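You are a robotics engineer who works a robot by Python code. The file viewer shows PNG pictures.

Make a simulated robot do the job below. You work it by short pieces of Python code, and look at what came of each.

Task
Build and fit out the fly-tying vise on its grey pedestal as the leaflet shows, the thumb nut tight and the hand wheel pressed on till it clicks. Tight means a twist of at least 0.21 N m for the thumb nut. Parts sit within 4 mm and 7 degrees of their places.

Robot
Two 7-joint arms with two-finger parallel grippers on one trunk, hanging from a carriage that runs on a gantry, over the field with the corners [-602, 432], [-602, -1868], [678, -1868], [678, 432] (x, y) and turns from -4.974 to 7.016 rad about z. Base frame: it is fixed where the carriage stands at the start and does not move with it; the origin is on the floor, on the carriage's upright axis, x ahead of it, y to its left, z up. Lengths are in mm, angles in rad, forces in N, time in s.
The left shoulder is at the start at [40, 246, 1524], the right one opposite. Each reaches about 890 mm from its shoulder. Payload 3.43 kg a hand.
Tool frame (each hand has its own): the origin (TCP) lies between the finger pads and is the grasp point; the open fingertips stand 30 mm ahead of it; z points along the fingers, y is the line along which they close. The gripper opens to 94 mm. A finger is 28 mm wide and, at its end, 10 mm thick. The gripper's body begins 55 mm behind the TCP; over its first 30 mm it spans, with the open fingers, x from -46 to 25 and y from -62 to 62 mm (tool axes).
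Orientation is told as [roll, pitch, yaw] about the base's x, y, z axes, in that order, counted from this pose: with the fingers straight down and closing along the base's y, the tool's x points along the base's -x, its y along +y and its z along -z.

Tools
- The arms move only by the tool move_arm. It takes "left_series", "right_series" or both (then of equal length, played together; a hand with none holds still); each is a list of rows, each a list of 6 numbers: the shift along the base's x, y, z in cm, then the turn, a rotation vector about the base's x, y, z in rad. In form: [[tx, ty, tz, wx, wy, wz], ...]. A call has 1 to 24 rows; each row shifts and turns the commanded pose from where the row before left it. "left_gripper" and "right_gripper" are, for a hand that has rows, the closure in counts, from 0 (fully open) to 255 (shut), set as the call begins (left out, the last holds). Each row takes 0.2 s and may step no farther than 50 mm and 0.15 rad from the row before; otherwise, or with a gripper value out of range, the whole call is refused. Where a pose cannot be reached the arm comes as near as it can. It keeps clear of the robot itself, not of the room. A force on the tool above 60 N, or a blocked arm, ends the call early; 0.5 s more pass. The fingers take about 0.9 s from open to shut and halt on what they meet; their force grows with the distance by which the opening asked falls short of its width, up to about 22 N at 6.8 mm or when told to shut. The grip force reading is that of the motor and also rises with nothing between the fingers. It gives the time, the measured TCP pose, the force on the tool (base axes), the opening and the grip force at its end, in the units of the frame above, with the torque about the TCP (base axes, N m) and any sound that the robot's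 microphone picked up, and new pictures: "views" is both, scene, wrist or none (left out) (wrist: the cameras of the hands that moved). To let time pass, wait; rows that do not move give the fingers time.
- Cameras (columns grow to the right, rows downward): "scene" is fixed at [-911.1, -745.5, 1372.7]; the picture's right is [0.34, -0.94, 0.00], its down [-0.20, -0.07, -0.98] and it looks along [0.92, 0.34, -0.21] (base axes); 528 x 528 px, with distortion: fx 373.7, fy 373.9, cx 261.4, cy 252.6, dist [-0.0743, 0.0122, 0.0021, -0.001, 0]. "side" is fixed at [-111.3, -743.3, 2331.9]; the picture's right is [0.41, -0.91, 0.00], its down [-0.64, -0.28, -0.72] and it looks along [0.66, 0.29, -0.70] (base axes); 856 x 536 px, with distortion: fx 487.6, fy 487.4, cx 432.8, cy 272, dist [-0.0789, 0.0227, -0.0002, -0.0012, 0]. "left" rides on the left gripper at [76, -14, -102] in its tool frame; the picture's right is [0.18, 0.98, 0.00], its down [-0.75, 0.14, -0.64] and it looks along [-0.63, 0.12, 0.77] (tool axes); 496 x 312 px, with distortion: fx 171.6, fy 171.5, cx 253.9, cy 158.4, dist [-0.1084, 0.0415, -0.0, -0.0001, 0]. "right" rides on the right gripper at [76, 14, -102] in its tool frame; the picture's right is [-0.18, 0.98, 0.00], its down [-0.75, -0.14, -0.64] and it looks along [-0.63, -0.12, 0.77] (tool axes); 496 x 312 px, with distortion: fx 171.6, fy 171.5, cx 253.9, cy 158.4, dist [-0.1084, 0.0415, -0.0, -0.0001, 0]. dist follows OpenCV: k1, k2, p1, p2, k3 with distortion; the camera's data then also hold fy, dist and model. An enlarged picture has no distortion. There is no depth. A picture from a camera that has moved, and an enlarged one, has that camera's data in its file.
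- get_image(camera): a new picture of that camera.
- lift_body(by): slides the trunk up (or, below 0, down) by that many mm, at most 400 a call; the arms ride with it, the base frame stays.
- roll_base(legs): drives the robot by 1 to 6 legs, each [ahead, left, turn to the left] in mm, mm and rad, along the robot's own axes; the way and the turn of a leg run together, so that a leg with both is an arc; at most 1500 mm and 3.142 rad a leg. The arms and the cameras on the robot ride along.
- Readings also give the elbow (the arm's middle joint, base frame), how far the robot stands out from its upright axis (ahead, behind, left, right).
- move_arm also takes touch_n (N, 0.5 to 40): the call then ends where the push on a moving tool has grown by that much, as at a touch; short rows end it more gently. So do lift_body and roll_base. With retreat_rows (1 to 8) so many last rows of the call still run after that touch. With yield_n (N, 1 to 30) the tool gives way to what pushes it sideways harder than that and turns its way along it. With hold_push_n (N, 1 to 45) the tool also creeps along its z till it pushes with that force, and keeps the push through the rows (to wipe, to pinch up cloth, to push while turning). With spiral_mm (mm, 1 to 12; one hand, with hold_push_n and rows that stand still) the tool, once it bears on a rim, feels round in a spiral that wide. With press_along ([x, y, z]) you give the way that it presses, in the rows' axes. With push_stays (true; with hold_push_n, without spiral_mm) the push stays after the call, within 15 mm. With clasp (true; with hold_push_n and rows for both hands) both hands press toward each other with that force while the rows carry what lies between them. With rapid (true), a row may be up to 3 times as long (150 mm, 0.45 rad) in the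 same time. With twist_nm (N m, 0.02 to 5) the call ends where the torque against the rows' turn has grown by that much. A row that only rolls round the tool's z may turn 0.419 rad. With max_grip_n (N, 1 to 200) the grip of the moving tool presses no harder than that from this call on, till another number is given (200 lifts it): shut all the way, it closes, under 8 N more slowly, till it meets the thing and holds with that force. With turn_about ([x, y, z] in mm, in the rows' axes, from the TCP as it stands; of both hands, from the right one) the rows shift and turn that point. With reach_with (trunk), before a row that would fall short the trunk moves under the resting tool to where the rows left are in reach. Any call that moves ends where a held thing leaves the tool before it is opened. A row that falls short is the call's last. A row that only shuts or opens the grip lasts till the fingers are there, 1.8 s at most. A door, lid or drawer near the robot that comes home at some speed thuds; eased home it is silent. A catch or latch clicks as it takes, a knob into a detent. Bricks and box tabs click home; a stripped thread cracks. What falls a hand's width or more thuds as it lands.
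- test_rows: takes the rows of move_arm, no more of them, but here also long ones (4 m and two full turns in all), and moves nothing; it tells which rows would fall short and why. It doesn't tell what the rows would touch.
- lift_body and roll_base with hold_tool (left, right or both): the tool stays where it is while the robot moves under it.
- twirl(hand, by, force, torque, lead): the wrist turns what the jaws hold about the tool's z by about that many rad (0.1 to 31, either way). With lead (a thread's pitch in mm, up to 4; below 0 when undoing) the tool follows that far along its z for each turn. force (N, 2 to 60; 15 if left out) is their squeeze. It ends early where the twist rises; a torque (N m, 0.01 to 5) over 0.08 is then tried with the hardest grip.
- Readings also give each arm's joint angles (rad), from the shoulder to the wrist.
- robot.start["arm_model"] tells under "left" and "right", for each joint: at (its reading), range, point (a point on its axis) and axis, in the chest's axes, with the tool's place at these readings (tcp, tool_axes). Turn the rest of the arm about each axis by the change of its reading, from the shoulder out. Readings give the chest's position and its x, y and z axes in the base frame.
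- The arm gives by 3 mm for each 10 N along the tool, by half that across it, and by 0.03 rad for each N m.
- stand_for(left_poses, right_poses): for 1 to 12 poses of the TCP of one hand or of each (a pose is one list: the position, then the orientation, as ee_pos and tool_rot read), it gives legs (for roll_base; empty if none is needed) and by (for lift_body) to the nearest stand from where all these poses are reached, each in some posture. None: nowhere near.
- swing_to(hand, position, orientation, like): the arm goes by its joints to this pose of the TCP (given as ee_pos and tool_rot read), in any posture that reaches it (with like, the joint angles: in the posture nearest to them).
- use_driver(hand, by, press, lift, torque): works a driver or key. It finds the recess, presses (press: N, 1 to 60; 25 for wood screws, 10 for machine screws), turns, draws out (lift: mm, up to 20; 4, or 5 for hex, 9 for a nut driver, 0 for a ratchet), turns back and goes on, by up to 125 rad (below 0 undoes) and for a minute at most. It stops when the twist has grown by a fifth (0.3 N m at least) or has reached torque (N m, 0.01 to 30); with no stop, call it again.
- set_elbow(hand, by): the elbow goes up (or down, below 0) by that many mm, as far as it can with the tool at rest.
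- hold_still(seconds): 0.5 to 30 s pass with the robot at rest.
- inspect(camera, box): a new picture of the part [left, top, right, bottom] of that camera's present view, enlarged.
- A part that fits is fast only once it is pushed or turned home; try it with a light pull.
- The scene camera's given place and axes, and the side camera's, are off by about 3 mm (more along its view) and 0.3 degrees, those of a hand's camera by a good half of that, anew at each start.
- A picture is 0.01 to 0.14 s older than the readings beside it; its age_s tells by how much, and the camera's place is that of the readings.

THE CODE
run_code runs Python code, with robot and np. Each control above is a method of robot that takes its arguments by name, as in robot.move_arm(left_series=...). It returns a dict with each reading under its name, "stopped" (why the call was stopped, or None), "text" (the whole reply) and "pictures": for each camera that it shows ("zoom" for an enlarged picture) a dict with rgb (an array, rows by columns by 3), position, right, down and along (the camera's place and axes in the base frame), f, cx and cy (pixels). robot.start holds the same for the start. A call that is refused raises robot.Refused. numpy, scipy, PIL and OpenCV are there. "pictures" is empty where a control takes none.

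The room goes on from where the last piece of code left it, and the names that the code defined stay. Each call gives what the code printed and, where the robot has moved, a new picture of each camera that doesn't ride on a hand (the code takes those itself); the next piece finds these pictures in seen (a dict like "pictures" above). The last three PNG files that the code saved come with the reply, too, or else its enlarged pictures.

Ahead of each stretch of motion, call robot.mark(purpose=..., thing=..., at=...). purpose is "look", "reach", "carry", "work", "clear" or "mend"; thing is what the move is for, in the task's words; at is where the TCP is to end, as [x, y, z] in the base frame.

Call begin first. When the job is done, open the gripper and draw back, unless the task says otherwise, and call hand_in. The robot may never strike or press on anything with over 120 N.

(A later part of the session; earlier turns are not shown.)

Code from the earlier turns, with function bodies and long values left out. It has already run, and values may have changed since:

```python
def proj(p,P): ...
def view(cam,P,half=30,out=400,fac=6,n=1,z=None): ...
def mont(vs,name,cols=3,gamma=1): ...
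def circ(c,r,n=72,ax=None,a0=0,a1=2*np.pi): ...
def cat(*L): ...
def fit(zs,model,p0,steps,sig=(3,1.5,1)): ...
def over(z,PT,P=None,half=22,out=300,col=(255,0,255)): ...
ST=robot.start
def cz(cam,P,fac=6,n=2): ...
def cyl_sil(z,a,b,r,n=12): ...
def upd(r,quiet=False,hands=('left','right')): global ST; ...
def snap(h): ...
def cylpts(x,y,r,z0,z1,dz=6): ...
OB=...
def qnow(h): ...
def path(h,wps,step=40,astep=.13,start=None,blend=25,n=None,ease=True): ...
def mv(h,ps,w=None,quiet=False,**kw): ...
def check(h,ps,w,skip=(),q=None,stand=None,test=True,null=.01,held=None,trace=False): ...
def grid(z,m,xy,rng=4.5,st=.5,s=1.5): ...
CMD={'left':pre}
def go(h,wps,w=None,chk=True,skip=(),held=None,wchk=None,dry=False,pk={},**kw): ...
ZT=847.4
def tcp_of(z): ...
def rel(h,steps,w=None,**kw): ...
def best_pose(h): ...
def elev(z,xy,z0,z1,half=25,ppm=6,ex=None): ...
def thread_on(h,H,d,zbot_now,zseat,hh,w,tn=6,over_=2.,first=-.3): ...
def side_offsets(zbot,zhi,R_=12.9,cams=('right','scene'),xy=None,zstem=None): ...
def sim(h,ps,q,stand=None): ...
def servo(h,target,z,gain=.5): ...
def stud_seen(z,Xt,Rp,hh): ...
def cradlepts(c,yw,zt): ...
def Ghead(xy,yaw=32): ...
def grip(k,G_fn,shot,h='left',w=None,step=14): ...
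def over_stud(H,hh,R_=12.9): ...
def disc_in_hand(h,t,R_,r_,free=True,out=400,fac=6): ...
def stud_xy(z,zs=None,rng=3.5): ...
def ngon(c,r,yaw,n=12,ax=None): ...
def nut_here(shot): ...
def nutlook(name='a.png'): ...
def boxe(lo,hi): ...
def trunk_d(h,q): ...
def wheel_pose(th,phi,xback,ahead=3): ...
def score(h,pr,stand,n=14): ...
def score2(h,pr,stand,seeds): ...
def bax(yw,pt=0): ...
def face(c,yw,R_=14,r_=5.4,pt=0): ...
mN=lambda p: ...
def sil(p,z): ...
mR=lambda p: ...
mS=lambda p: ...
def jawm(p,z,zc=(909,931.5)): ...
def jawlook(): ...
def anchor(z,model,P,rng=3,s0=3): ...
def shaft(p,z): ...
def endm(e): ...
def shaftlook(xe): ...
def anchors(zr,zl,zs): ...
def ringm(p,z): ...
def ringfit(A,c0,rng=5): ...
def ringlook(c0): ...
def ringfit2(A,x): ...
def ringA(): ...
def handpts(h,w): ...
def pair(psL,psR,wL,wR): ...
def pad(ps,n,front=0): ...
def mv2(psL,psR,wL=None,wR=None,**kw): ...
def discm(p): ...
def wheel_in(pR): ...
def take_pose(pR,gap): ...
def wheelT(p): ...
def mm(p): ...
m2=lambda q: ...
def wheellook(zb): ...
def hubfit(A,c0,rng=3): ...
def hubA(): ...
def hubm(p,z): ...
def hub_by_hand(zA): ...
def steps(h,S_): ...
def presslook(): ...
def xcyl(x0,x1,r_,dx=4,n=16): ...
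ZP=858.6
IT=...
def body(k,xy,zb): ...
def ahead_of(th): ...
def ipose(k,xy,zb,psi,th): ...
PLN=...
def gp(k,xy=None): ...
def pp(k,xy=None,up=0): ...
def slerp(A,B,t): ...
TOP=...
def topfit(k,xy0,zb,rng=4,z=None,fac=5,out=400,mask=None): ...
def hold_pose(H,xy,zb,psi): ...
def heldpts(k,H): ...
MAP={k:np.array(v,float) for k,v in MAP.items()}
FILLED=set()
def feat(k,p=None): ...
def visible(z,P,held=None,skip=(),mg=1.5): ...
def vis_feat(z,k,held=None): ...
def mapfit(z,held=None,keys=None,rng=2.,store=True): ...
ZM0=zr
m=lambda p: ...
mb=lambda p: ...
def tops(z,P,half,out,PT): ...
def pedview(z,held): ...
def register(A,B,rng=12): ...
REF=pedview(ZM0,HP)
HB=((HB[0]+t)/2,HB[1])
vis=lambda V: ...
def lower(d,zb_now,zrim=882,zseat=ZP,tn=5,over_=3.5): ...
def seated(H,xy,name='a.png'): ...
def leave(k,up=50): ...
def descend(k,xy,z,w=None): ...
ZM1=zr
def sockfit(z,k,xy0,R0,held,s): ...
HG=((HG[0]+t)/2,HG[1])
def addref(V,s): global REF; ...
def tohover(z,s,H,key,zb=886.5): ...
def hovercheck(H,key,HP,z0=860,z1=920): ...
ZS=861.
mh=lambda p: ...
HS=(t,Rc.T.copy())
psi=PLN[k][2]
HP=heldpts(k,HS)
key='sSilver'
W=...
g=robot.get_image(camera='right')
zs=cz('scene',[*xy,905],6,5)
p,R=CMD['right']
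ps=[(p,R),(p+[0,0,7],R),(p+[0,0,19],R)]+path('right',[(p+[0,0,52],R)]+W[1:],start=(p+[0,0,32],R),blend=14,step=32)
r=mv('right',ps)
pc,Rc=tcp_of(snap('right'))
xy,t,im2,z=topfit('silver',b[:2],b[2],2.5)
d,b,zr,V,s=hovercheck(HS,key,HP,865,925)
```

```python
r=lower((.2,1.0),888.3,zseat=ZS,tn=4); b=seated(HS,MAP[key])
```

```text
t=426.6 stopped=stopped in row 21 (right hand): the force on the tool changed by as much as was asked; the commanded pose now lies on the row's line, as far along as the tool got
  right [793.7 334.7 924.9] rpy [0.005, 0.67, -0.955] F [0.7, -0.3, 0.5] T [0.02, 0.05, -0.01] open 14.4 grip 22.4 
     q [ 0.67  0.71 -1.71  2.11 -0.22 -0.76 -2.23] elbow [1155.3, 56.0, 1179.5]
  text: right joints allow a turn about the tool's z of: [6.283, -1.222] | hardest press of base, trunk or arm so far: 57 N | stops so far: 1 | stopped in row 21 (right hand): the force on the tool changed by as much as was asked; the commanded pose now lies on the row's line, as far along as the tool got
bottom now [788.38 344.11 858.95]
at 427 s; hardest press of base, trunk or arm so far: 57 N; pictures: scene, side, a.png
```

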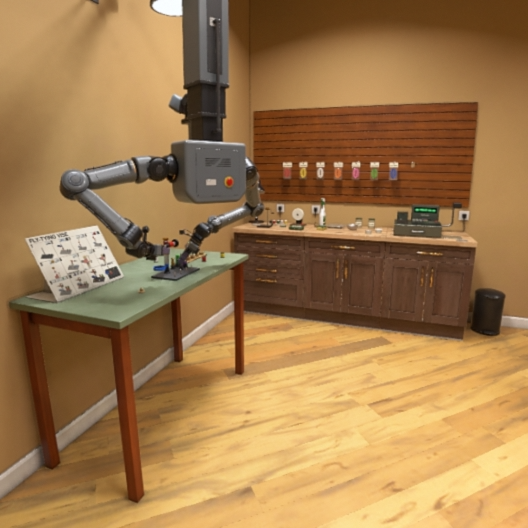

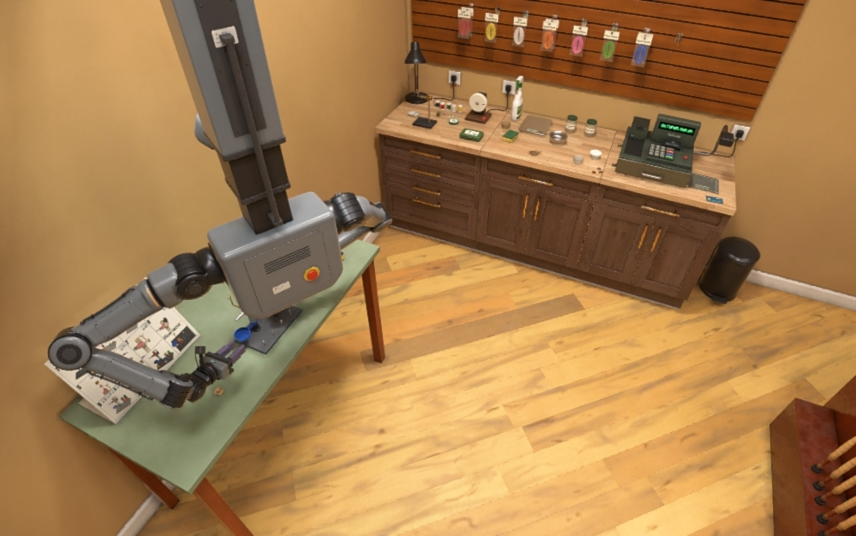

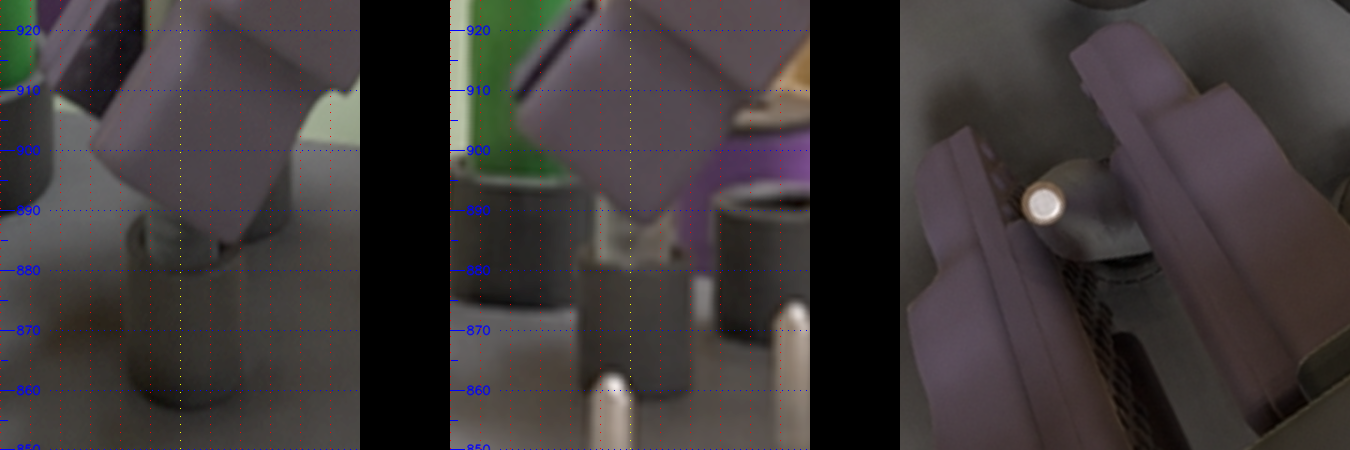

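```python
p,R=CMD['right']; L=(p-55*R[:,2]+[0,0,10],R)
robot.mark(purpose='clear',thing='silver tool',at=[float(a) for a in L[0]])
r=mv('right',[[0]*6],27)
OB['silver']=body('silver',MAP['sSilver'],ZS-2); FILLED.add('sSilver')
k='orange'; IT[k]['zc']=31; G=gp(k); pre=(G[0]-45*G[1][:,2]+[0,0,22],G[1])
W=[L,((930,345,1005),slerp(L[1],G[1],.6)),pre]
ps=go('right',W,dry=True,wchk=27,pk=dict(blend=18))
robot.mark(purpose='reach',thing='orange bodkin',at=[float(a) for a in G[0]])
r=go('right',W,chk=False,pk=dict(blend=18))
def cylm(z,xy,r_,z0,z1):
    a=np.arctan2(*(z['position'][:2]-np.array(xy))[::-1])
    return cat(cyl_sil(z,[*xy,z0],[*xy,z1],r_,14) if np.linalg.norm(z['position'][:2]-xy)>r_+3 else circ([*xy,z1],r_,4),circ([*xy,z1],r_,26,a0=a+1.3,a1=a+2*np.pi-1.3),circ([*xy,z0],r_,16,a0=a-1,a1=a+1))
def orangefit(xy0,zb,rng=3.5,tiponly=False):
    z=cz('right',[*xy0,zb+70],4.5,3); pc,Rc=tcp_of(z)
    m=lambda p:cat(cylm(z,p[:2],7.25,zb+21,zb+56.6),circ([p[0],p[1],zb+96],.85,16))
    if tiponly: m=lambda p:cat(cyl_sil(z,[*p[:2],zb+71],[*p[:2],zb+96],.95,14),circ([p[0],p[1],zb+96],.85,16))
    p=grid(z,m,xy0,rng,.25,2); p,s=fit(z,m,p,[.2,.2],sig=(2,1.3)); t=Rc.T@(np.array([p[0],p[1],zb])-pc); print('orange',p,'%.2f'%s,'bottom in tool',t)
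    return p,t,over(z,m(p),half=18,out=500),z
xy,t,im,z=orangefit(np.array(IT[k]['xy'],float),853.4); zg=cz('scene',[*MAP['sSilver'],905],6,4)
mont([im,elev(zg,MAP['sSilver'],850,960,35,4.5)],'a.png',2,.8)
```

```text
t=427.4 stopped=None
  right [793.7 334.7 924.8] rpy [0.009, 0.668, -0.955] F [0.0, 0.0, -0.1] T [0.03, -0.03, -0.03] open 26.5 grip 0.0 
     q [ 0.67  0.71 -1.71  2.11 -0.22 -0.76 -2.23] elbow [1155.3, 56.0, 1179.5]
  text: right joints allow a turn about the tool's z of: [6.283, -1.222] | hardest press of base, trunk or arm so far: 57 N | stops so far: 1
rows 9 ik err 0.0 margin 0.20 J2min 0.75 q [ 1.07  0.88 -1.5   1.89 -0.89 -0.35 -1.76] elbow [1216.   70. 1286.]
  clear: ['finger-silver 8@0', 'finger-sSilver 10@0', 'finger-orange 12@8.5', 'finger-brass 15@0', 'finger-sOrange 20@0', 'finger-green 27@0', 'finger-sBrass 27@0']
  test: every row is in reach
t=429.6 stopped=None
  right [1033.7  416.6  984. ] rpy [0.0, 0.439, -1.123] F [-0.5, 0.2, 0.9] T [0.0, 0.03, 0.01] open 26.5 grip 0.0 
     q [ 1.06  0.89 -1.49  1.9  -0.89 -0.35 -1.77] elbow [1218.0, 68.6, 1286.2]
  text: right joints allow a turn about the tool's z of: [5.061, -1.396] | hardest press of base, trunk or arm so far: 57 N | stops so far: 1
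  off [-0.06 -1.33  2.29] rot mrad [ 2.41  1.14 11.46]
orange [1024.12  442.69] 0.36 bottom in tool [-29.74   1.13 129.07]
at 430 s; hardest press of base, trunk or arm so far: 57 N; pictures: scene, side, a.png
```

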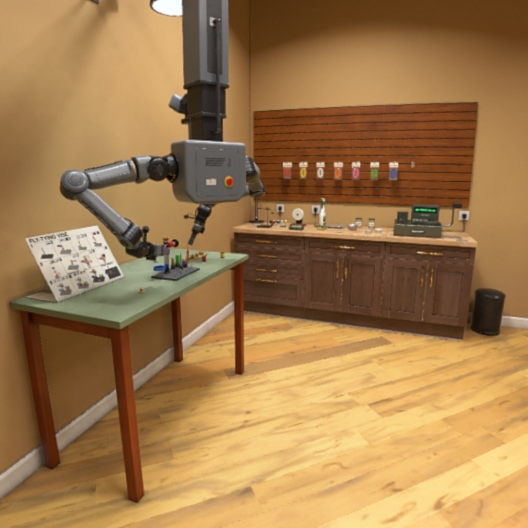

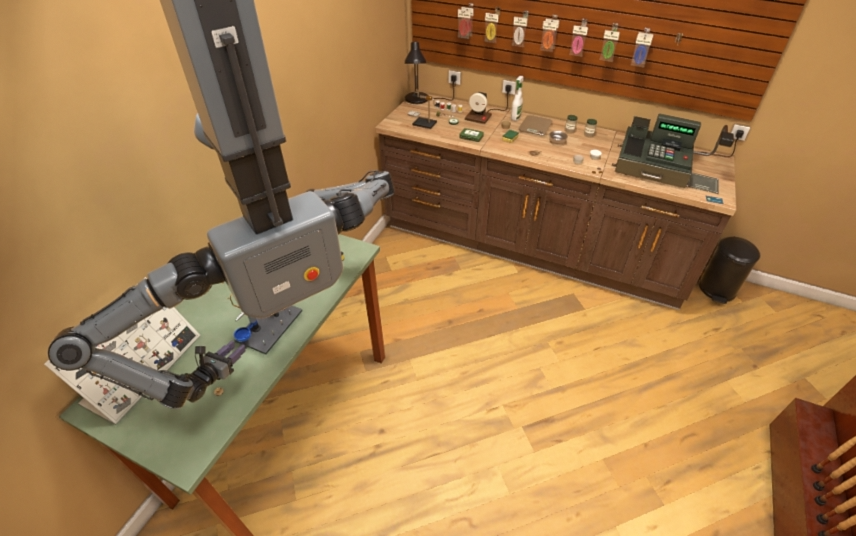

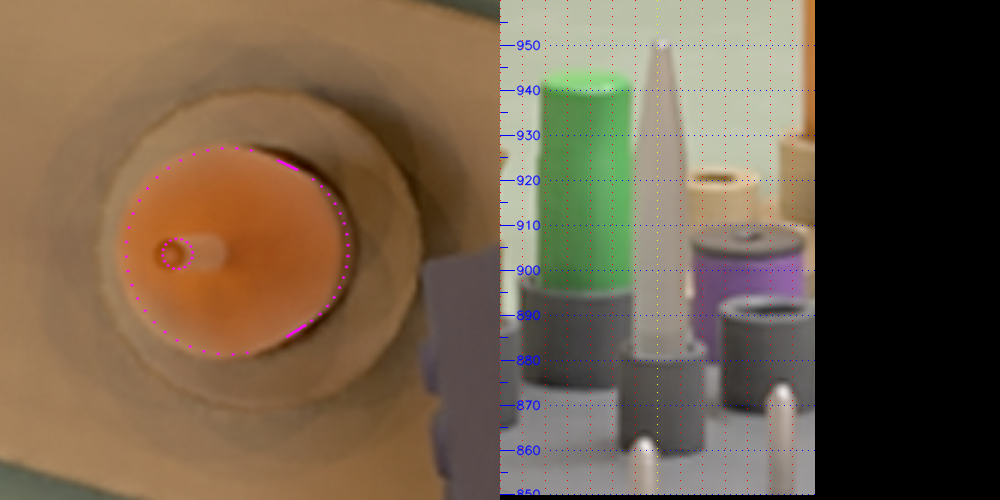

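```python
r=descend('orange',xy,z,28)
xy,t,im2,z=orangefit(xy,853.4,2.5); G=gp('orange',xy); print('want',G[1].T@(np.array([*xy,853.4])-G[0]))
mont([im2],'a.png',1,.8)
```

```text
pose - cmd [ 0.91 -1.17  1.53]
rows 6 ik err 0.0 margin 0.58 J2min 0.77 q [ 0.99  0.77 -1.54  1.7  -0.76 -0.36 -1.88] elbow [1196.   92. 1254.]
  clear: ['finger-rack 13@6', 'finger-table 37@6', 'body-red 75@6', 'finger-red 75@6', 'body-rack 87@6', 'finger-purple 92@6']
  test: every row is in reach
t=431.3 stopped=None
  right [1028.6  436.4  920.3] rpy [0.0, 0.438, -1.123] F [0.4, 0.1, -0.7] T [-0.02, 0.0, 0.01] open 27.6 grip 0.0 
     q [ 0.98  0.78 -1.54  1.71 -0.76 -0.35 -1.89] elbow [1198.4, 87.6, 1254.9]
  text: right joints allow a turn about the tool's z of: [5.934, -1.571] | hardest press of base, trunk or arm so far: 57 N | stops so far: 1
  off [ 2.74 -0.95  1.73] rot mrad [ 1.51  0.71 11.46]
orange [1023.73  441.55] 0.32 bottom in tool [-21.27  -2.08  62.65]
want [-21.86   0.    62.11]
at 431 s; hardest press of base, trunk or arm so far: 57 N; pictures: scene, side, a.png
```

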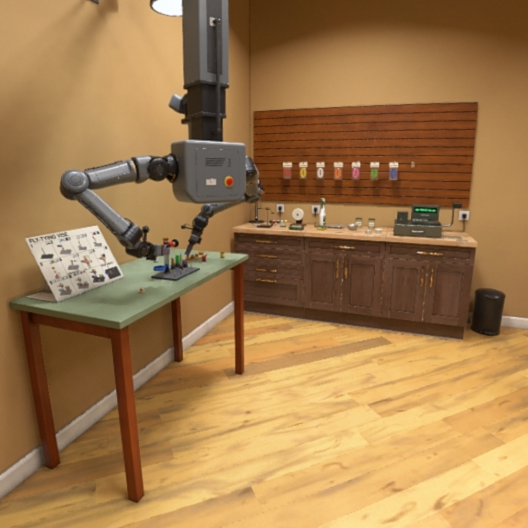

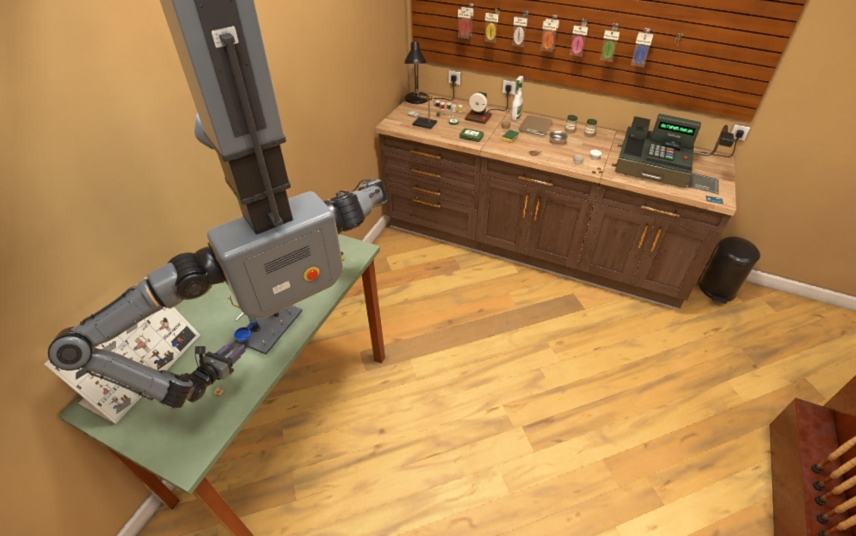

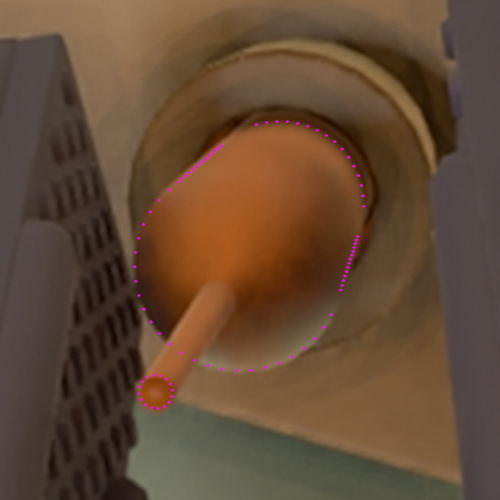

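```python
p,R=CMD['right']; r=rel('right',[R@[0,-2,0],[0,0,0],[0,0,0]],0)
xy,t,im2,z=orangefit(xy,853.4,2.); pc,Rc=tcp_of(z); HO=(t,Rc.T.copy())
k='orange'; OB.pop(k,None); I=IT[k]; psi=PLN[k][2]; p,R=CMD['right']; HP=heldpts(k,HO); key='sOrange'
hv=hold_pose(HO,MAP[key],886.5,psi)
W=[hold_pose(HO,(940,375),920,114),hold_pose(HO,MAP[key]+[24,-4],906,psi),hv]
ps=[(p,R),(p+[0,0,7],R),(p+[0,0,19],R)]+path('right',[(p+[0,0,52],R)]+W,start=(p+[0,0,32],R),blend=14,step=34)
q=check('right',ps,15,null=0,held=HP,skip=('rack',))
ps2=path('right',[hold_pose(HO,MAP[key],ZS-2,psi)],start=hv,step=10,blend=0); check('right',ps2,26,q=q,null=0,test=False,skip=(key,))
mont([im2],'a.png',1,.8)
```

```text
t=431.9 stopped=None
  right [1024.8  435.5  920.7] rpy [0.001, 0.439, -1.134] F [0.4, 0.2, 0.3] T [-0.01, 0.02, 0.0] open 14.3 grip 22.0 
     q [ 0.98  0.78 -1.54  1.72 -0.76 -0.37 -1.88] elbow [1198.4, 87.6, 1254.9]
  text: right joints allow a turn about the tool's z of: [5.585, -1.571] | hardest press of base, trunk or arm so far: 57 N | stops so far: 1
orange [1022.68  441.73] 0.26 bottom in tool [-21.91   0.19  62.83]
rows 12 ik err 0.0 margin 0.29 J2min 0.62 q [ 0.87  0.62 -1.63  2.17 -0.9  -0.91 -1.39] elbow [1160.  116. 1208.]
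  clear: ['held-sOrange 7@12', 'finger-green 17@12', 'finger-silver 18@12', 'held-sGreen 28@12', 'held-sSilver 28@12', 'held-ped 29@12', 'held-green 32@12']
  test: every row is in reach
rows 4 ik err 0.0 margin 0.35 J2min 0.62 q [ 0.83  0.63 -1.68  2.1  -0.74 -0.91 -1.54] elbow [1158.  107. 1201.]
  clear: ['finger-silver 10@4', 'finger-green 16@4', 'finger-sSilver 19@4', 'finger-sGreen 25@4', 'finger-ped 33@4', 'finger-pin4 34@4', 'finger-brass 37@1.5']
at 432 s; hardest press of base, trunk or arm so far: 57 N; pictures: scene, side, a.png
```

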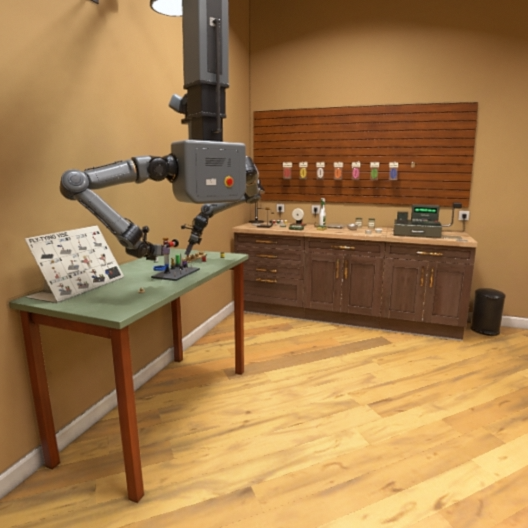

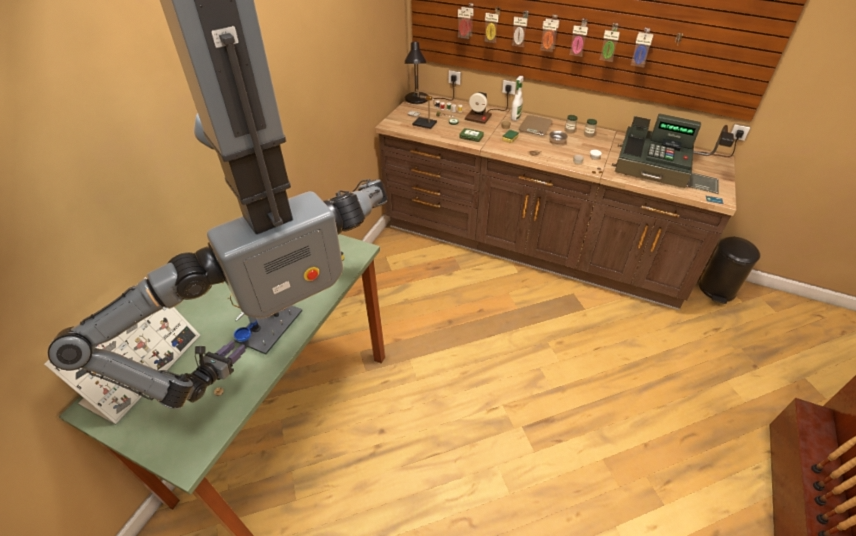

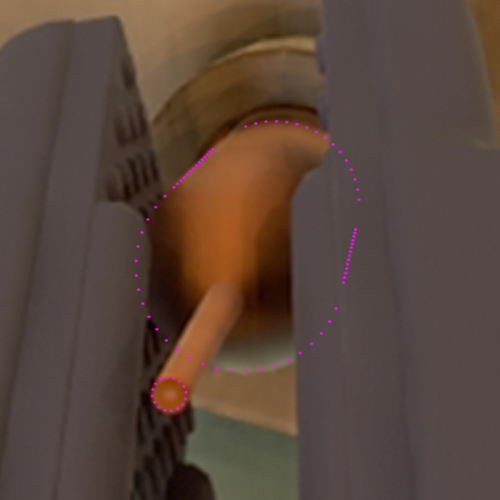

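```python
robot.mark(purpose='carry',thing='orange bodkin',at=[float(a) for a in hold_pose(HO,MAP[key],ZS-2,psi)[0]])
r=mv('right',ps); CMD['right']=ps[-1] if not r['stopped'] else best_pose('right')
pc,Rc=tcp_of(snap('right')); b=pc+Rc@HO[0]; xy,t,im2,z=orangefit(b[:2],b[2],2.,tiponly=True); print('before',HO[0])
d,b,zr,V,s=hovercheck(HO,key,HP,865,925)
```

```text
t=434.7 stopped=None
  right [834.6 337.  954.5] rpy [-0.001, 0.436, -1.187] F [0.5, 0.0, -0.3] T [-0.02, -0.01, 0.0] open 14.2 grip 21.4 
     q [ 0.88  0.62 -1.64  2.17 -0.91 -0.91 -1.38] elbow [1161.3, 114.0, 1207.0]
  text: right joints allow a turn about the tool's z of: [6.283, -2.094] | hardest press of base, trunk or arm so far: 57 N | stops so far: 1
orange [834.44 342.36] 0.42 bottom in tool [-21.79   0.36  62.89]
before [-21.91   0.19  62.83]
  reg ncc 0.55, drop at 1 mm: x 0.09 y 0.27
shift [ 0.57 -0.26] bottom [834.33 342.17 887.84] to go [-0.37  0.37]
   left right = [ 0.18 -0.98] part should show at +0.4 mm
   scene right = [ 0.53 -0.85] part should show at +0.5 mm
at 435 s; hardest press of base, trunk or arm so far: 57 N; pictures: scene, side, a.png
```

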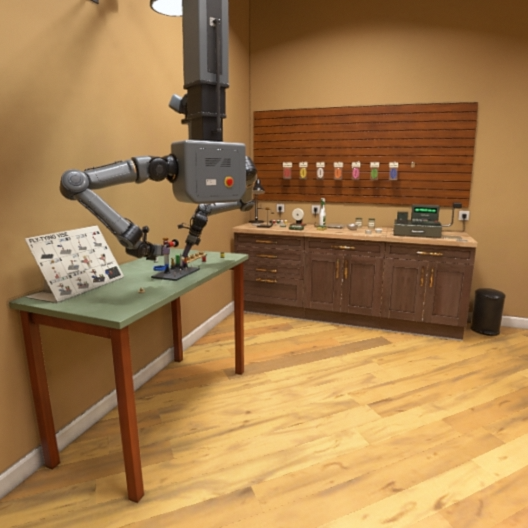

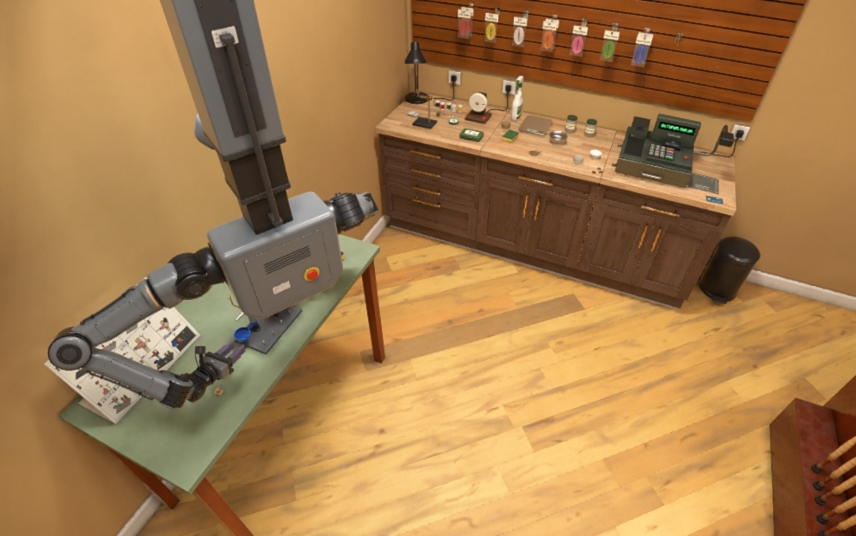

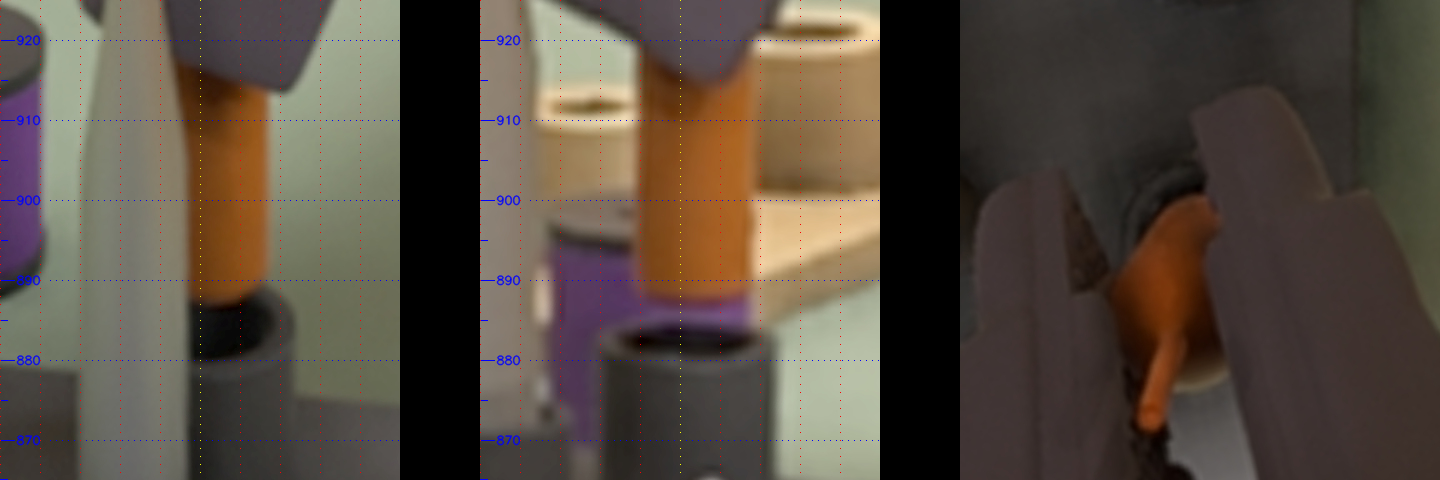

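```python
r=lower((-.7,.5),888.5,zseat=ZS,tn=4); b=seated(HO,MAP[key])
```

```text
t=439.4 stopped=stopped in row 21 (right hand): the force on the tool changed by as much as was asked; the commanded pose now lies on the row's line, as far along as the tool got
  right [835.3 337.2 927.1] rpy [-0.003, 0.438, -1.184] F [0.0, 0.9, 1.2] T [0.0, 0.03, -0.01] open 14.2 grip 22.4 
     q [ 0.84  0.63 -1.68  2.11 -0.75 -0.91 -1.53] elbow [1160.7, 109.9, 1200.3]
  text: right joints allow a turn about the tool's z of: [6.283, -2.094] | hardest press of base, trunk or arm so far: 57 N | stops so far: 1 | stopped in row 21 (right hand): the force on the tool changed by as much as was asked; the commanded pose now lies on the row's line, as far along as the tool got
bottom now [833.11 342.91 859.69]
at 439 s; hardest press of base, trunk or arm so far: 57 N; pictures: scene, side, a.png
```

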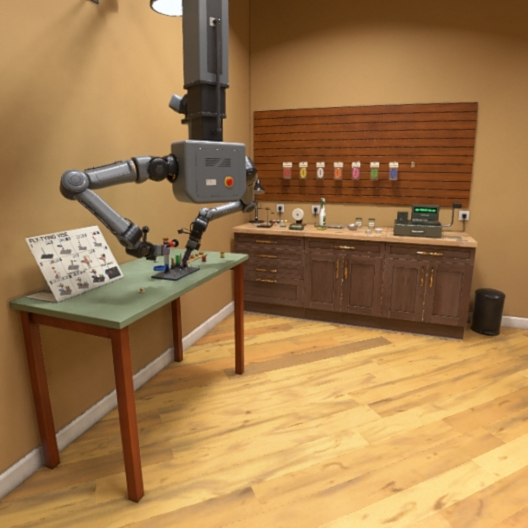

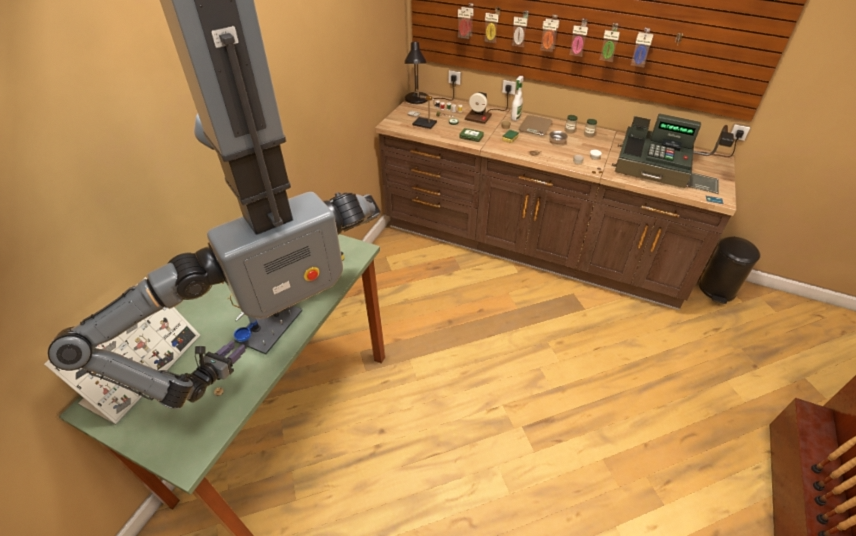

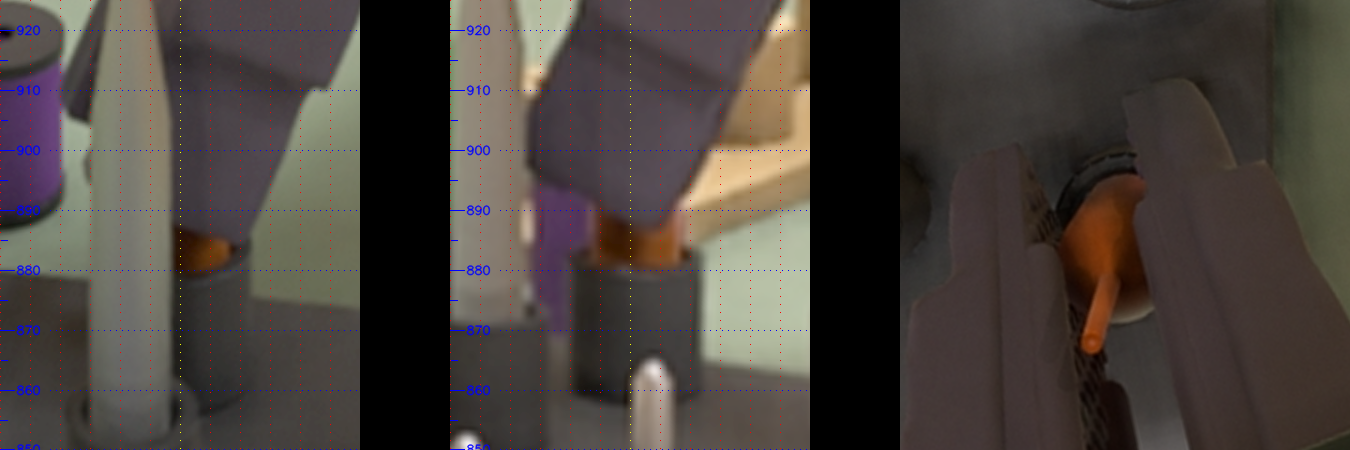

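```python
zN=cz('right',[750,310,870],1.8,4); VN=pedview(zN,HP); sN=register(REF,VN); print(sN)
zl4=cz('left',[740,292,875],3,4); zs4=cz('scene',[740,292,875],6,5)
def pinm(p,z,top_=882.5):
    xy=p[:2]; a=np.arctan2(*(z['position'][:2]-np.array(xy))[::-1])
    return cat(cyl_sil(z,[*xy,ZP],[*xy,top_],3,12),circ([*xy,ZP],3,10,a0=a-1.2,a1=a+1.2))
ims=[]; res={}
for key_ in('pin1','pin2','pin3','pin4'):
    obs=[]
    for nm,z,s_ in(('M0',ZM0,np.zeros(2)),('M1',ZM1,np.array([.11,.03])),('N',zN,sN),('L',zl4,None),('S',zs4,None)):
        q=proj(z,[[*MAP[key_],ZP],[*MAP[key_],886]]); H_,W_=z['rgb'].shape[:2]
        if q.min()<8 or q[:,0].max()>W_-8 or q[:,1].max()>H_-8: ims.append(np.zeros((200,200,3),np.uint8)); continue
        p=grid(z,lambda p:pinm(p,z),MAP[key_],3,.5,1.5); p,sc=fit(z,pinm,p,[.2,.2],sig=(1.5,1)); print(key_,nm,p-(0 if s_ is None else s_),'%.2f'%sc)
        ims.append(over(z,pinm(p,z),P=[*p,872],half=18,out=200))
mont(ims,'a.png',5,.6)
```

```text
reg ncc 0.69, drop at 1 mm: x 0.22 y 0.40
[ 0.52 -0.08]
pin1 N [646.18 292.44] 0.26
pin1 L [646.5  289.75] 0.10
pin1 S [654.5  296.39] 0.25
pin2 M0 [702.13 292.23] 0.29
pin2 N [701.48 292.35] 0.26
pin2 L [703.18 288.49] 0.15
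pin2 S [710.18 296.37] 0.29
pin3 M0 [757.58 292.1 ] 0.35
pin3 M1 [757.38 292.3 ] 0.32
pin3 N [757.18 292.3 ] 0.34
pin3 L [764.4  293.01] 0.26
pin3 S [765.54 296.42] 0.35
pin4 M0 [813.18 287.72] 0.23
pin4 M1 [812.5  292.26] 0.37
pin4 N [812.09 280.53] 0.18
pin4 L [819.73 293.43] 0.21
pin4 S [819.42 295.47] 0.25
at 439 s; hardest press of base, trunk or arm so far: 57 N; pictures: a.png
```

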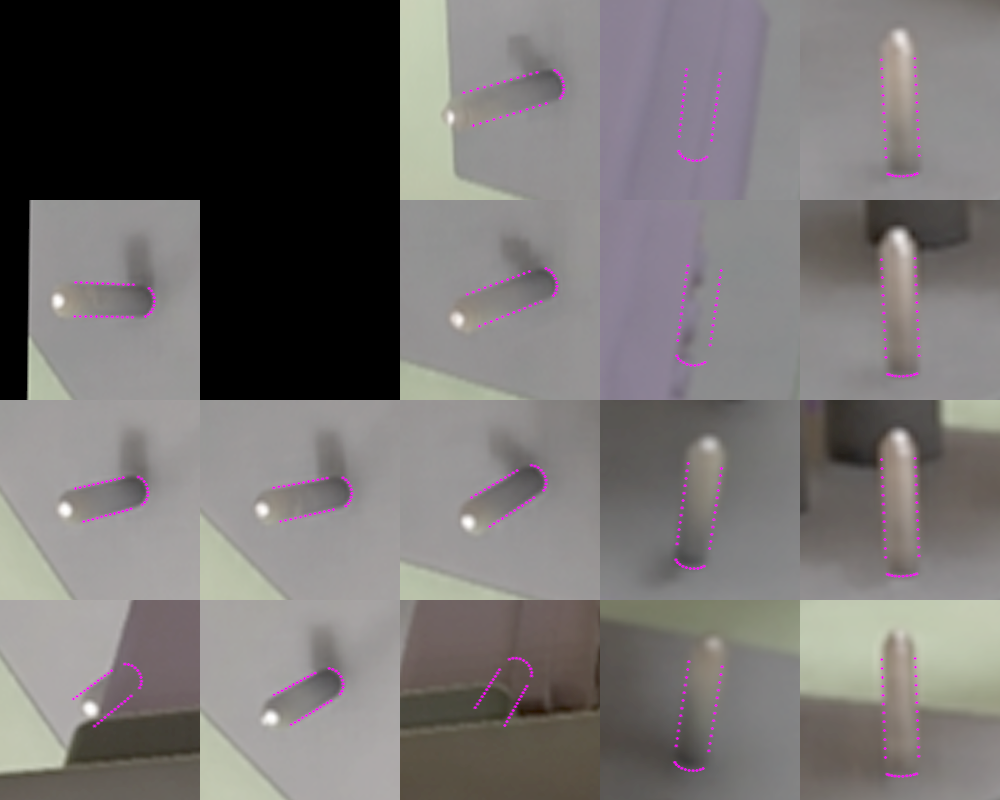

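```python
ZP=861.; PC=np.array([740,341.,ZP]); HPo=HP
oldopen=ST['right_opening']
ST['right_opening']=19.7; REF=pedview(ZM0,heldpts('brass',HB))
ST['right_opening']=22.7; V1=pedview(ZM1,heldpts('green',HG)); s1=register(REF,V1); addref(V1,s1)
ST['right_opening']=oldopen; VN=pedview(zN,HPo); sN=register(REF,VN); addref(VN,sN); print(s1,sN)
for key_,L_ in(('pin1',[(zN,sN)]),('pin2',[(ZM0,0),(zN,sN)]),('pin3',[(ZM0,0),(ZM1,s1),(zN,sN)]),('pin4',[(ZM1,s1)])):
    o=[fit(z,pinm,[648+55*(int(key_[3])-1),293]+np.zeros(2)+s_,[.2,.2],sig=(1.5,1))[0]-s_ for z,s_ in L_]; print(key_,o); MAP[key_]=np.mean(o,0); OB[key_]=cylpts(*MAP[key_],3,ZP,887)
p,R=CMD['right']; L=(p-58*R[:,2]+[0,0,8],R)
robot.mark(purpose='clear',thing='orange bodkin',at=[float(a) for a in L[0]])
r=mv('right',[[0]*6],27)
OB['orange']=body('orange',MAP['sOrange'],ZS-1.5); FILLED.add('sOrange')
k='yellow'; G=gp(k); pre=(G[0]-32*G[1][:,2]+[0,0,22],G[1])
W=[L,((1010,275,985),slerp(L[1],G[1],.6)),pre]
ps=go('right',W,dry=True,wchk=27,pk=dict(blend=18))
robot.mark(purpose='reach',thing='yellow spool',at=[float(a) for a in G[0]])
r=go('right',W,chk=False,pk=dict(blend=18))
xy,t,im,z=topfit(k,IT[k]['xy'],ZT); zg=cz('scene',[810,367,905],6,4); zy=cz('scene',[*xy,865],6,5)
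mont([im,elev(zg,[810,367],850,965,50,3.5),elev(zy,xy,840,890,25,8)],'a.png',3,.8)
```

```text
reg ncc 0.70, drop at 1 mm: x 0.10 y 0.33
  reg ncc 0.73, drop at 1 mm: x 0.32 y 0.42
[ 0.49 -0.03] [ 0.96 -0.25]
pin1 [array([648.05, 293.54])]
pin2 [array([703.2 , 293.37]), array([702.72, 293.48])]
pin3 [array([758.06, 293.2 ]), array([757.79, 293.31]), array([757.61, 293.24])]
pin4 [array([812.48, 293.41])]
t=440.4 stopped=None
  right [835.3 337.1 927.1] rpy [-0.004, 0.437, -1.185] F [0.3, 0.2, -0.2] T [0.02, -0.01, 0.02] open 26.9 grip 0.1 
     q [ 0.84  0.63 -1.68  2.11 -0.75 -0.91 -1.53] elbow [1160.7, 109.9, 1200.3]
  text: right joints allow a turn about the tool's z of: [6.283, -2.094] | hardest press of base, trunk or arm so far: 57 N | stops so far: 1
rows 12 ik err 0.0 margin 0.14 J2min 0.65 q [ 0.74  1.43 -1.62  1.85 -0.07  0.03 -2.09] elbow [1212. -112. 1340.]
  clear: ['finger-orange 6@0', 'finger-silver 10@0', 'finger-sOrange 11@0', 'finger-green 16@0', 'finger-sSilver 20@0', 'finger-yellow 23@12', 'finger-sGreen 26@0']
  test: every row is in reach
t=443.3 stopped=None
  right [1193.7  254.3  929.1] rpy [0.001, 0.729, -1.395] F [0.9, -0.6, -1.1] T [0.05, -0.02, 0.05] open 26.9 grip 0.1 
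     q [ 0.67  1.43 -1.55  1.85 -0.09  0.02 -2.1 ] elbow [1210.8, -114.7, 1337.8]
  text: right joints allow a turn about the tool's z of: [5.061, -0.873] | hardest press of base, trunk or arm so far: 57 N | stops so far: 1
  off [-1.38 -1.91 -0.75] rot mrad [-3.85 -1.44  0.6 ]
yellow at [1189.13  291.36   14.07] 0.36 bottom in tool [-26.84   2.91  84.49]
at 443 s; hardest press of base, trunk or arm so far: 57 N; pictures: scene, side, a.png
```

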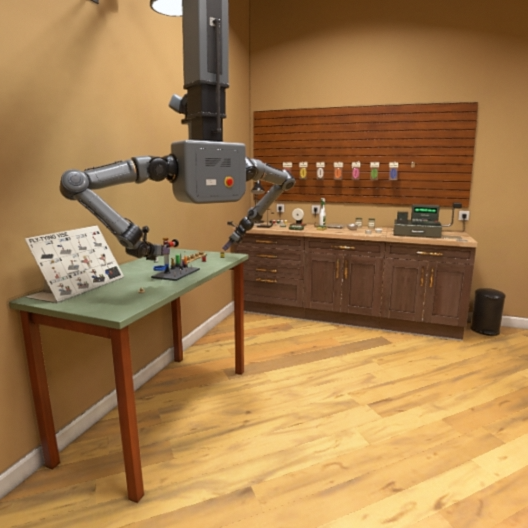

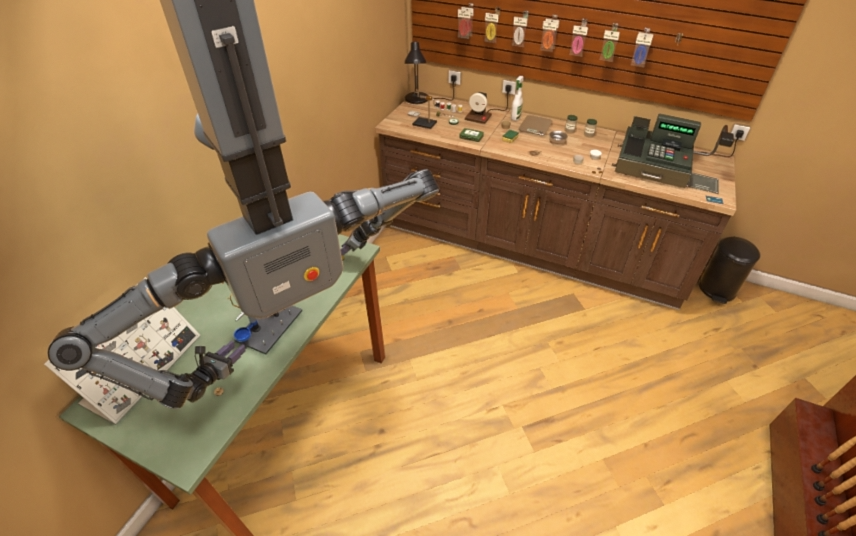

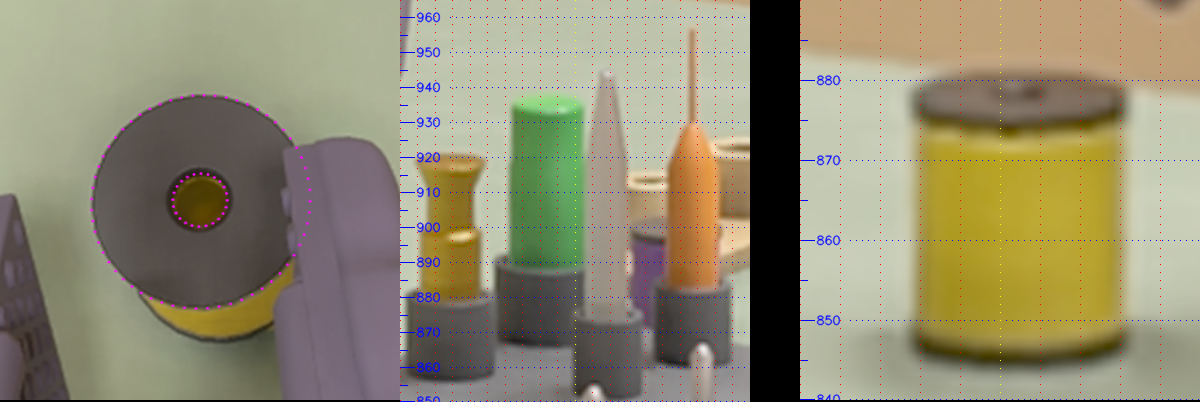

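```python
for k_ in('yellow','red','white','purple'): TOP[k_]=(30.8,13.9,3.7)
G=gp(k,xy); Gc=servo('right',G,z,gain=.5); p,R=CMD['right']; d=Gc[0]-p; lat=(d@R[:,1])*R[:,1]
ps=[(p,R)]+[(p+lat*a+(d-lat)*b_,R) for a,b_ in((.2,.03),(.45,.08),(.7,.15),(.9,.25),(1,.45),(1,.7),(1,.9),(1,1))]
check('right',ps,42,null=0,skip=(k,),test=False); r=mv('right',ps,42); CMD['right']=ps[-1]
xy,t,im2,z=topfit(k,xy,ZT,2.5,mask=.85); G=gp(k,xy); print('want',G[1].T@(np.array([*xy,ZT])-G[0]))
mont([im2],'a.png',1,.8)
```

```text
pose - cmd [-2.11 -1.49 -1.33]
rows 8 ik err 0.0 margin 0.66 J2min 1.29 q [ 0.65  1.29 -1.56  1.7  -0.05  0.03 -2.11] elbow [1212.  -83. 1299.]
  clear: ['finger-table 5@8', 'body-table 50@8', 'finger-red 99@8', 'finger-rack 111@8', 'wrist-table 122@8', 'body-red 134@8']
t=445.3 stopped=None
  right [1193.1  279.3  884.2] rpy [0.001, 0.729, -1.395] F [0.3, -1.0, -0.3] T [0.01, 0.02, -0.01] open 41.6 grip 0.0 
     q [ 0.7   1.28 -1.63  1.7  -0.04  0.03 -2.1 ] elbow [1212.7, -81.5, 1303.7]
  text: right joints allow a turn about the tool's z of: [5.236, -0.873] | hardest press of base, trunk or arm so far: 57 N | stops so far: 1
yellow at [1190.42  290.92   13.97] 0.35 bottom in tool [-16.21  -0.78  34.63]
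want [-16.15  -0.    34.79]
at 445 s; hardest press of base, trunk or arm so far: 57 N; pictures: scene, side, a.png
```

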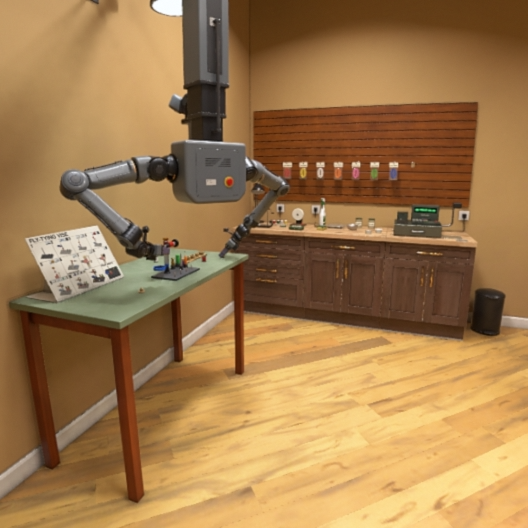

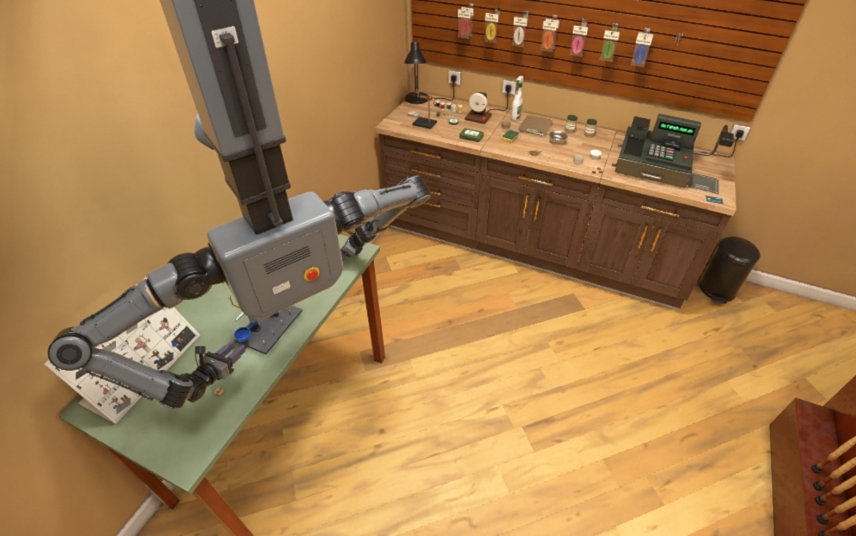

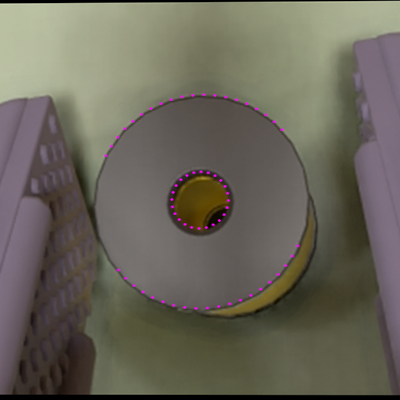

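```python
def spool_close(k,xy,dy=0):
    p,R=CMD['right']
    r=mv('right',[[0]*6],0) if abs(dy)<1 else rel('right',[R@[0,dy,0],[0,0,0],[0,0,0]],0)
    xy,t,im2,z=topfit(k,xy,ZT,2.,mask=.7); pc,Rc=tcp_of(z); OB.pop(k,None); return (t,Rc.T.copy()),im2
def qtrace(ps,q=None):
    q=qnow('right') if q is None else q; td=1e9; j=9
    for a,b in zip(ps[:-1],ps[1:]):
        q=sim('right',[a,b],q)[0]; td=min(td,trunk_d('right',q))
    print('  trunk gap %.0f'%td,q); return q
HY,im2=spool_close(k,xy); key='pin1'; HP=heldpts(k,HY); p,R=CMD['right']; ZH=891.5
for psi in(100,112):
    hv=hold_pose(HY,MAP[key],ZH,psi)
    W=[(p+[-8,-3,40],R),hold_pose(HY,(1000,262),915,psi),hold_pose(HY,(720,262),915,psi),hv]
    ps=path('right',W,start=CMD['right'],step=45); check('right',ps,28,null=0,held=HP); q=qtrace(ps); pair([CMD['left']]*len(ps),ps,34,28)
    ps2=path('right',[hold_pose(HY,MAP[key],ZP,psi)],start=hv,step=10,blend=0); check('right',ps2,37,q=q,null=0,test=False,skip=(key,'ped')); qtrace(ps2,q)
mont([im2],'a.png',1,.8)
```

```text
t=446.4 stopped=None
  right [1193.   279.3  884.3] rpy [0.001, 0.729, -1.395] F [0.7, 0.4, 0.7] T [-0.03, -0.01, -0.02] open 26.8 grip 22.3 
     q [ 0.7   1.28 -1.63  1.7  -0.04  0.03 -2.1 ] elbow [1212.7, -81.5, 1303.7]
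  text: right joints allow a turn about the tool's z of: [5.236, -0.873] | hardest press of base, trunk or arm so far: 57 N | stops so far: 1
yellow at [1191.87  291.06   14.1 ] 0.33 bottom in tool [-16.41   0.66  34.6 ]
rows 14 ik err 61.0 margin 0.00 J2min 0.06 q [ 0.49  0.06 -2.28  1.89  1.47 -1.17 -3.  ] elbow [ 968.  135. 1089.]
  clear: ['finger-table 6@0', 'held-pin1 8@13.5', 'finger-pin1 13@13.5', 'held-pin2 18@12.5', 'finger-pin2 19@13', 'finger-tray 31@14', 'held-pin4 32@9.5']
  test: right hand would fall short: row 11, 12 (row 11: joint 5, 7 at its end (1 is at the shoulder); short by 12.0 mm and 0.017 rad; another posture of the arm reaches the last pose; with reach_with the robot looks for a place from which the rows are in reach)
  trunk gap 48 [ 0.49  0.06 -2.28  1.89  1.47 -1.17 -3.  ]
  hands apart (80.9, 'finger', 14)
rows 5 ik err 18.1 margin 0.00 J2min 0.07 q [ 0.47  0.11 -2.25  1.82  1.31 -1.11 -2.84] elbow [ 980.  121. 1087.]
  clear: ['finger-table 18@5', 'finger-pin2 19@5', 'finger-tray 32@1', 'cam-head 41@5', 'cam-jaw 43@5', 'finger-stem 45@5', 'finger-stack 46@0']
  trunk gap 50 [ 0.47  0.11 -2.26  1.82  1.31 -1.11 -2.84]
rows 14 ik err 5.9 margin 0.00 J2min 0.30 q [ 0.38  0.3  -2.02  2.01  0.96 -1.02 -2.96] elbow [1020.   68. 1085.]
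  clear: ['finger-table 6@0', 'held-pin1 8@13.5', 'finger-pin1 14@14', 'held-pin2 18@12.5', 'finger-pin2 19@13', 'finger-tray 28@14', 'held-pin4 32@9.5']
  test: every row is in reach
  trunk gap 85 [ 0.38  0.3  -2.02  2.01  0.96 -1.02 -2.97]
  hands apart (92.5, 'finger', 14)
rows 5 ik err 0.0 margin 0.03 J2min 0.31 q [ 0.36  0.32 -2.    1.93  0.84 -0.95 -2.86] elbow [1021.   60. 1084.]
  clear: ['finger-pin2 15@4.5', 'finger-table 18@5', 'finger-tray 28@2', 'cam-head 36@5', 'cam-jaw 39@5', 'finger-stem 45@5', 'finger-stack 46@0']
  trunk gap 85 [ 0.36  0.32 -2.    1.93  0.84 -0.95 -2.86]
at 446 s; hardest press of base, trunk or arm so far: 57 N; pictures: scene, side, a.png
```

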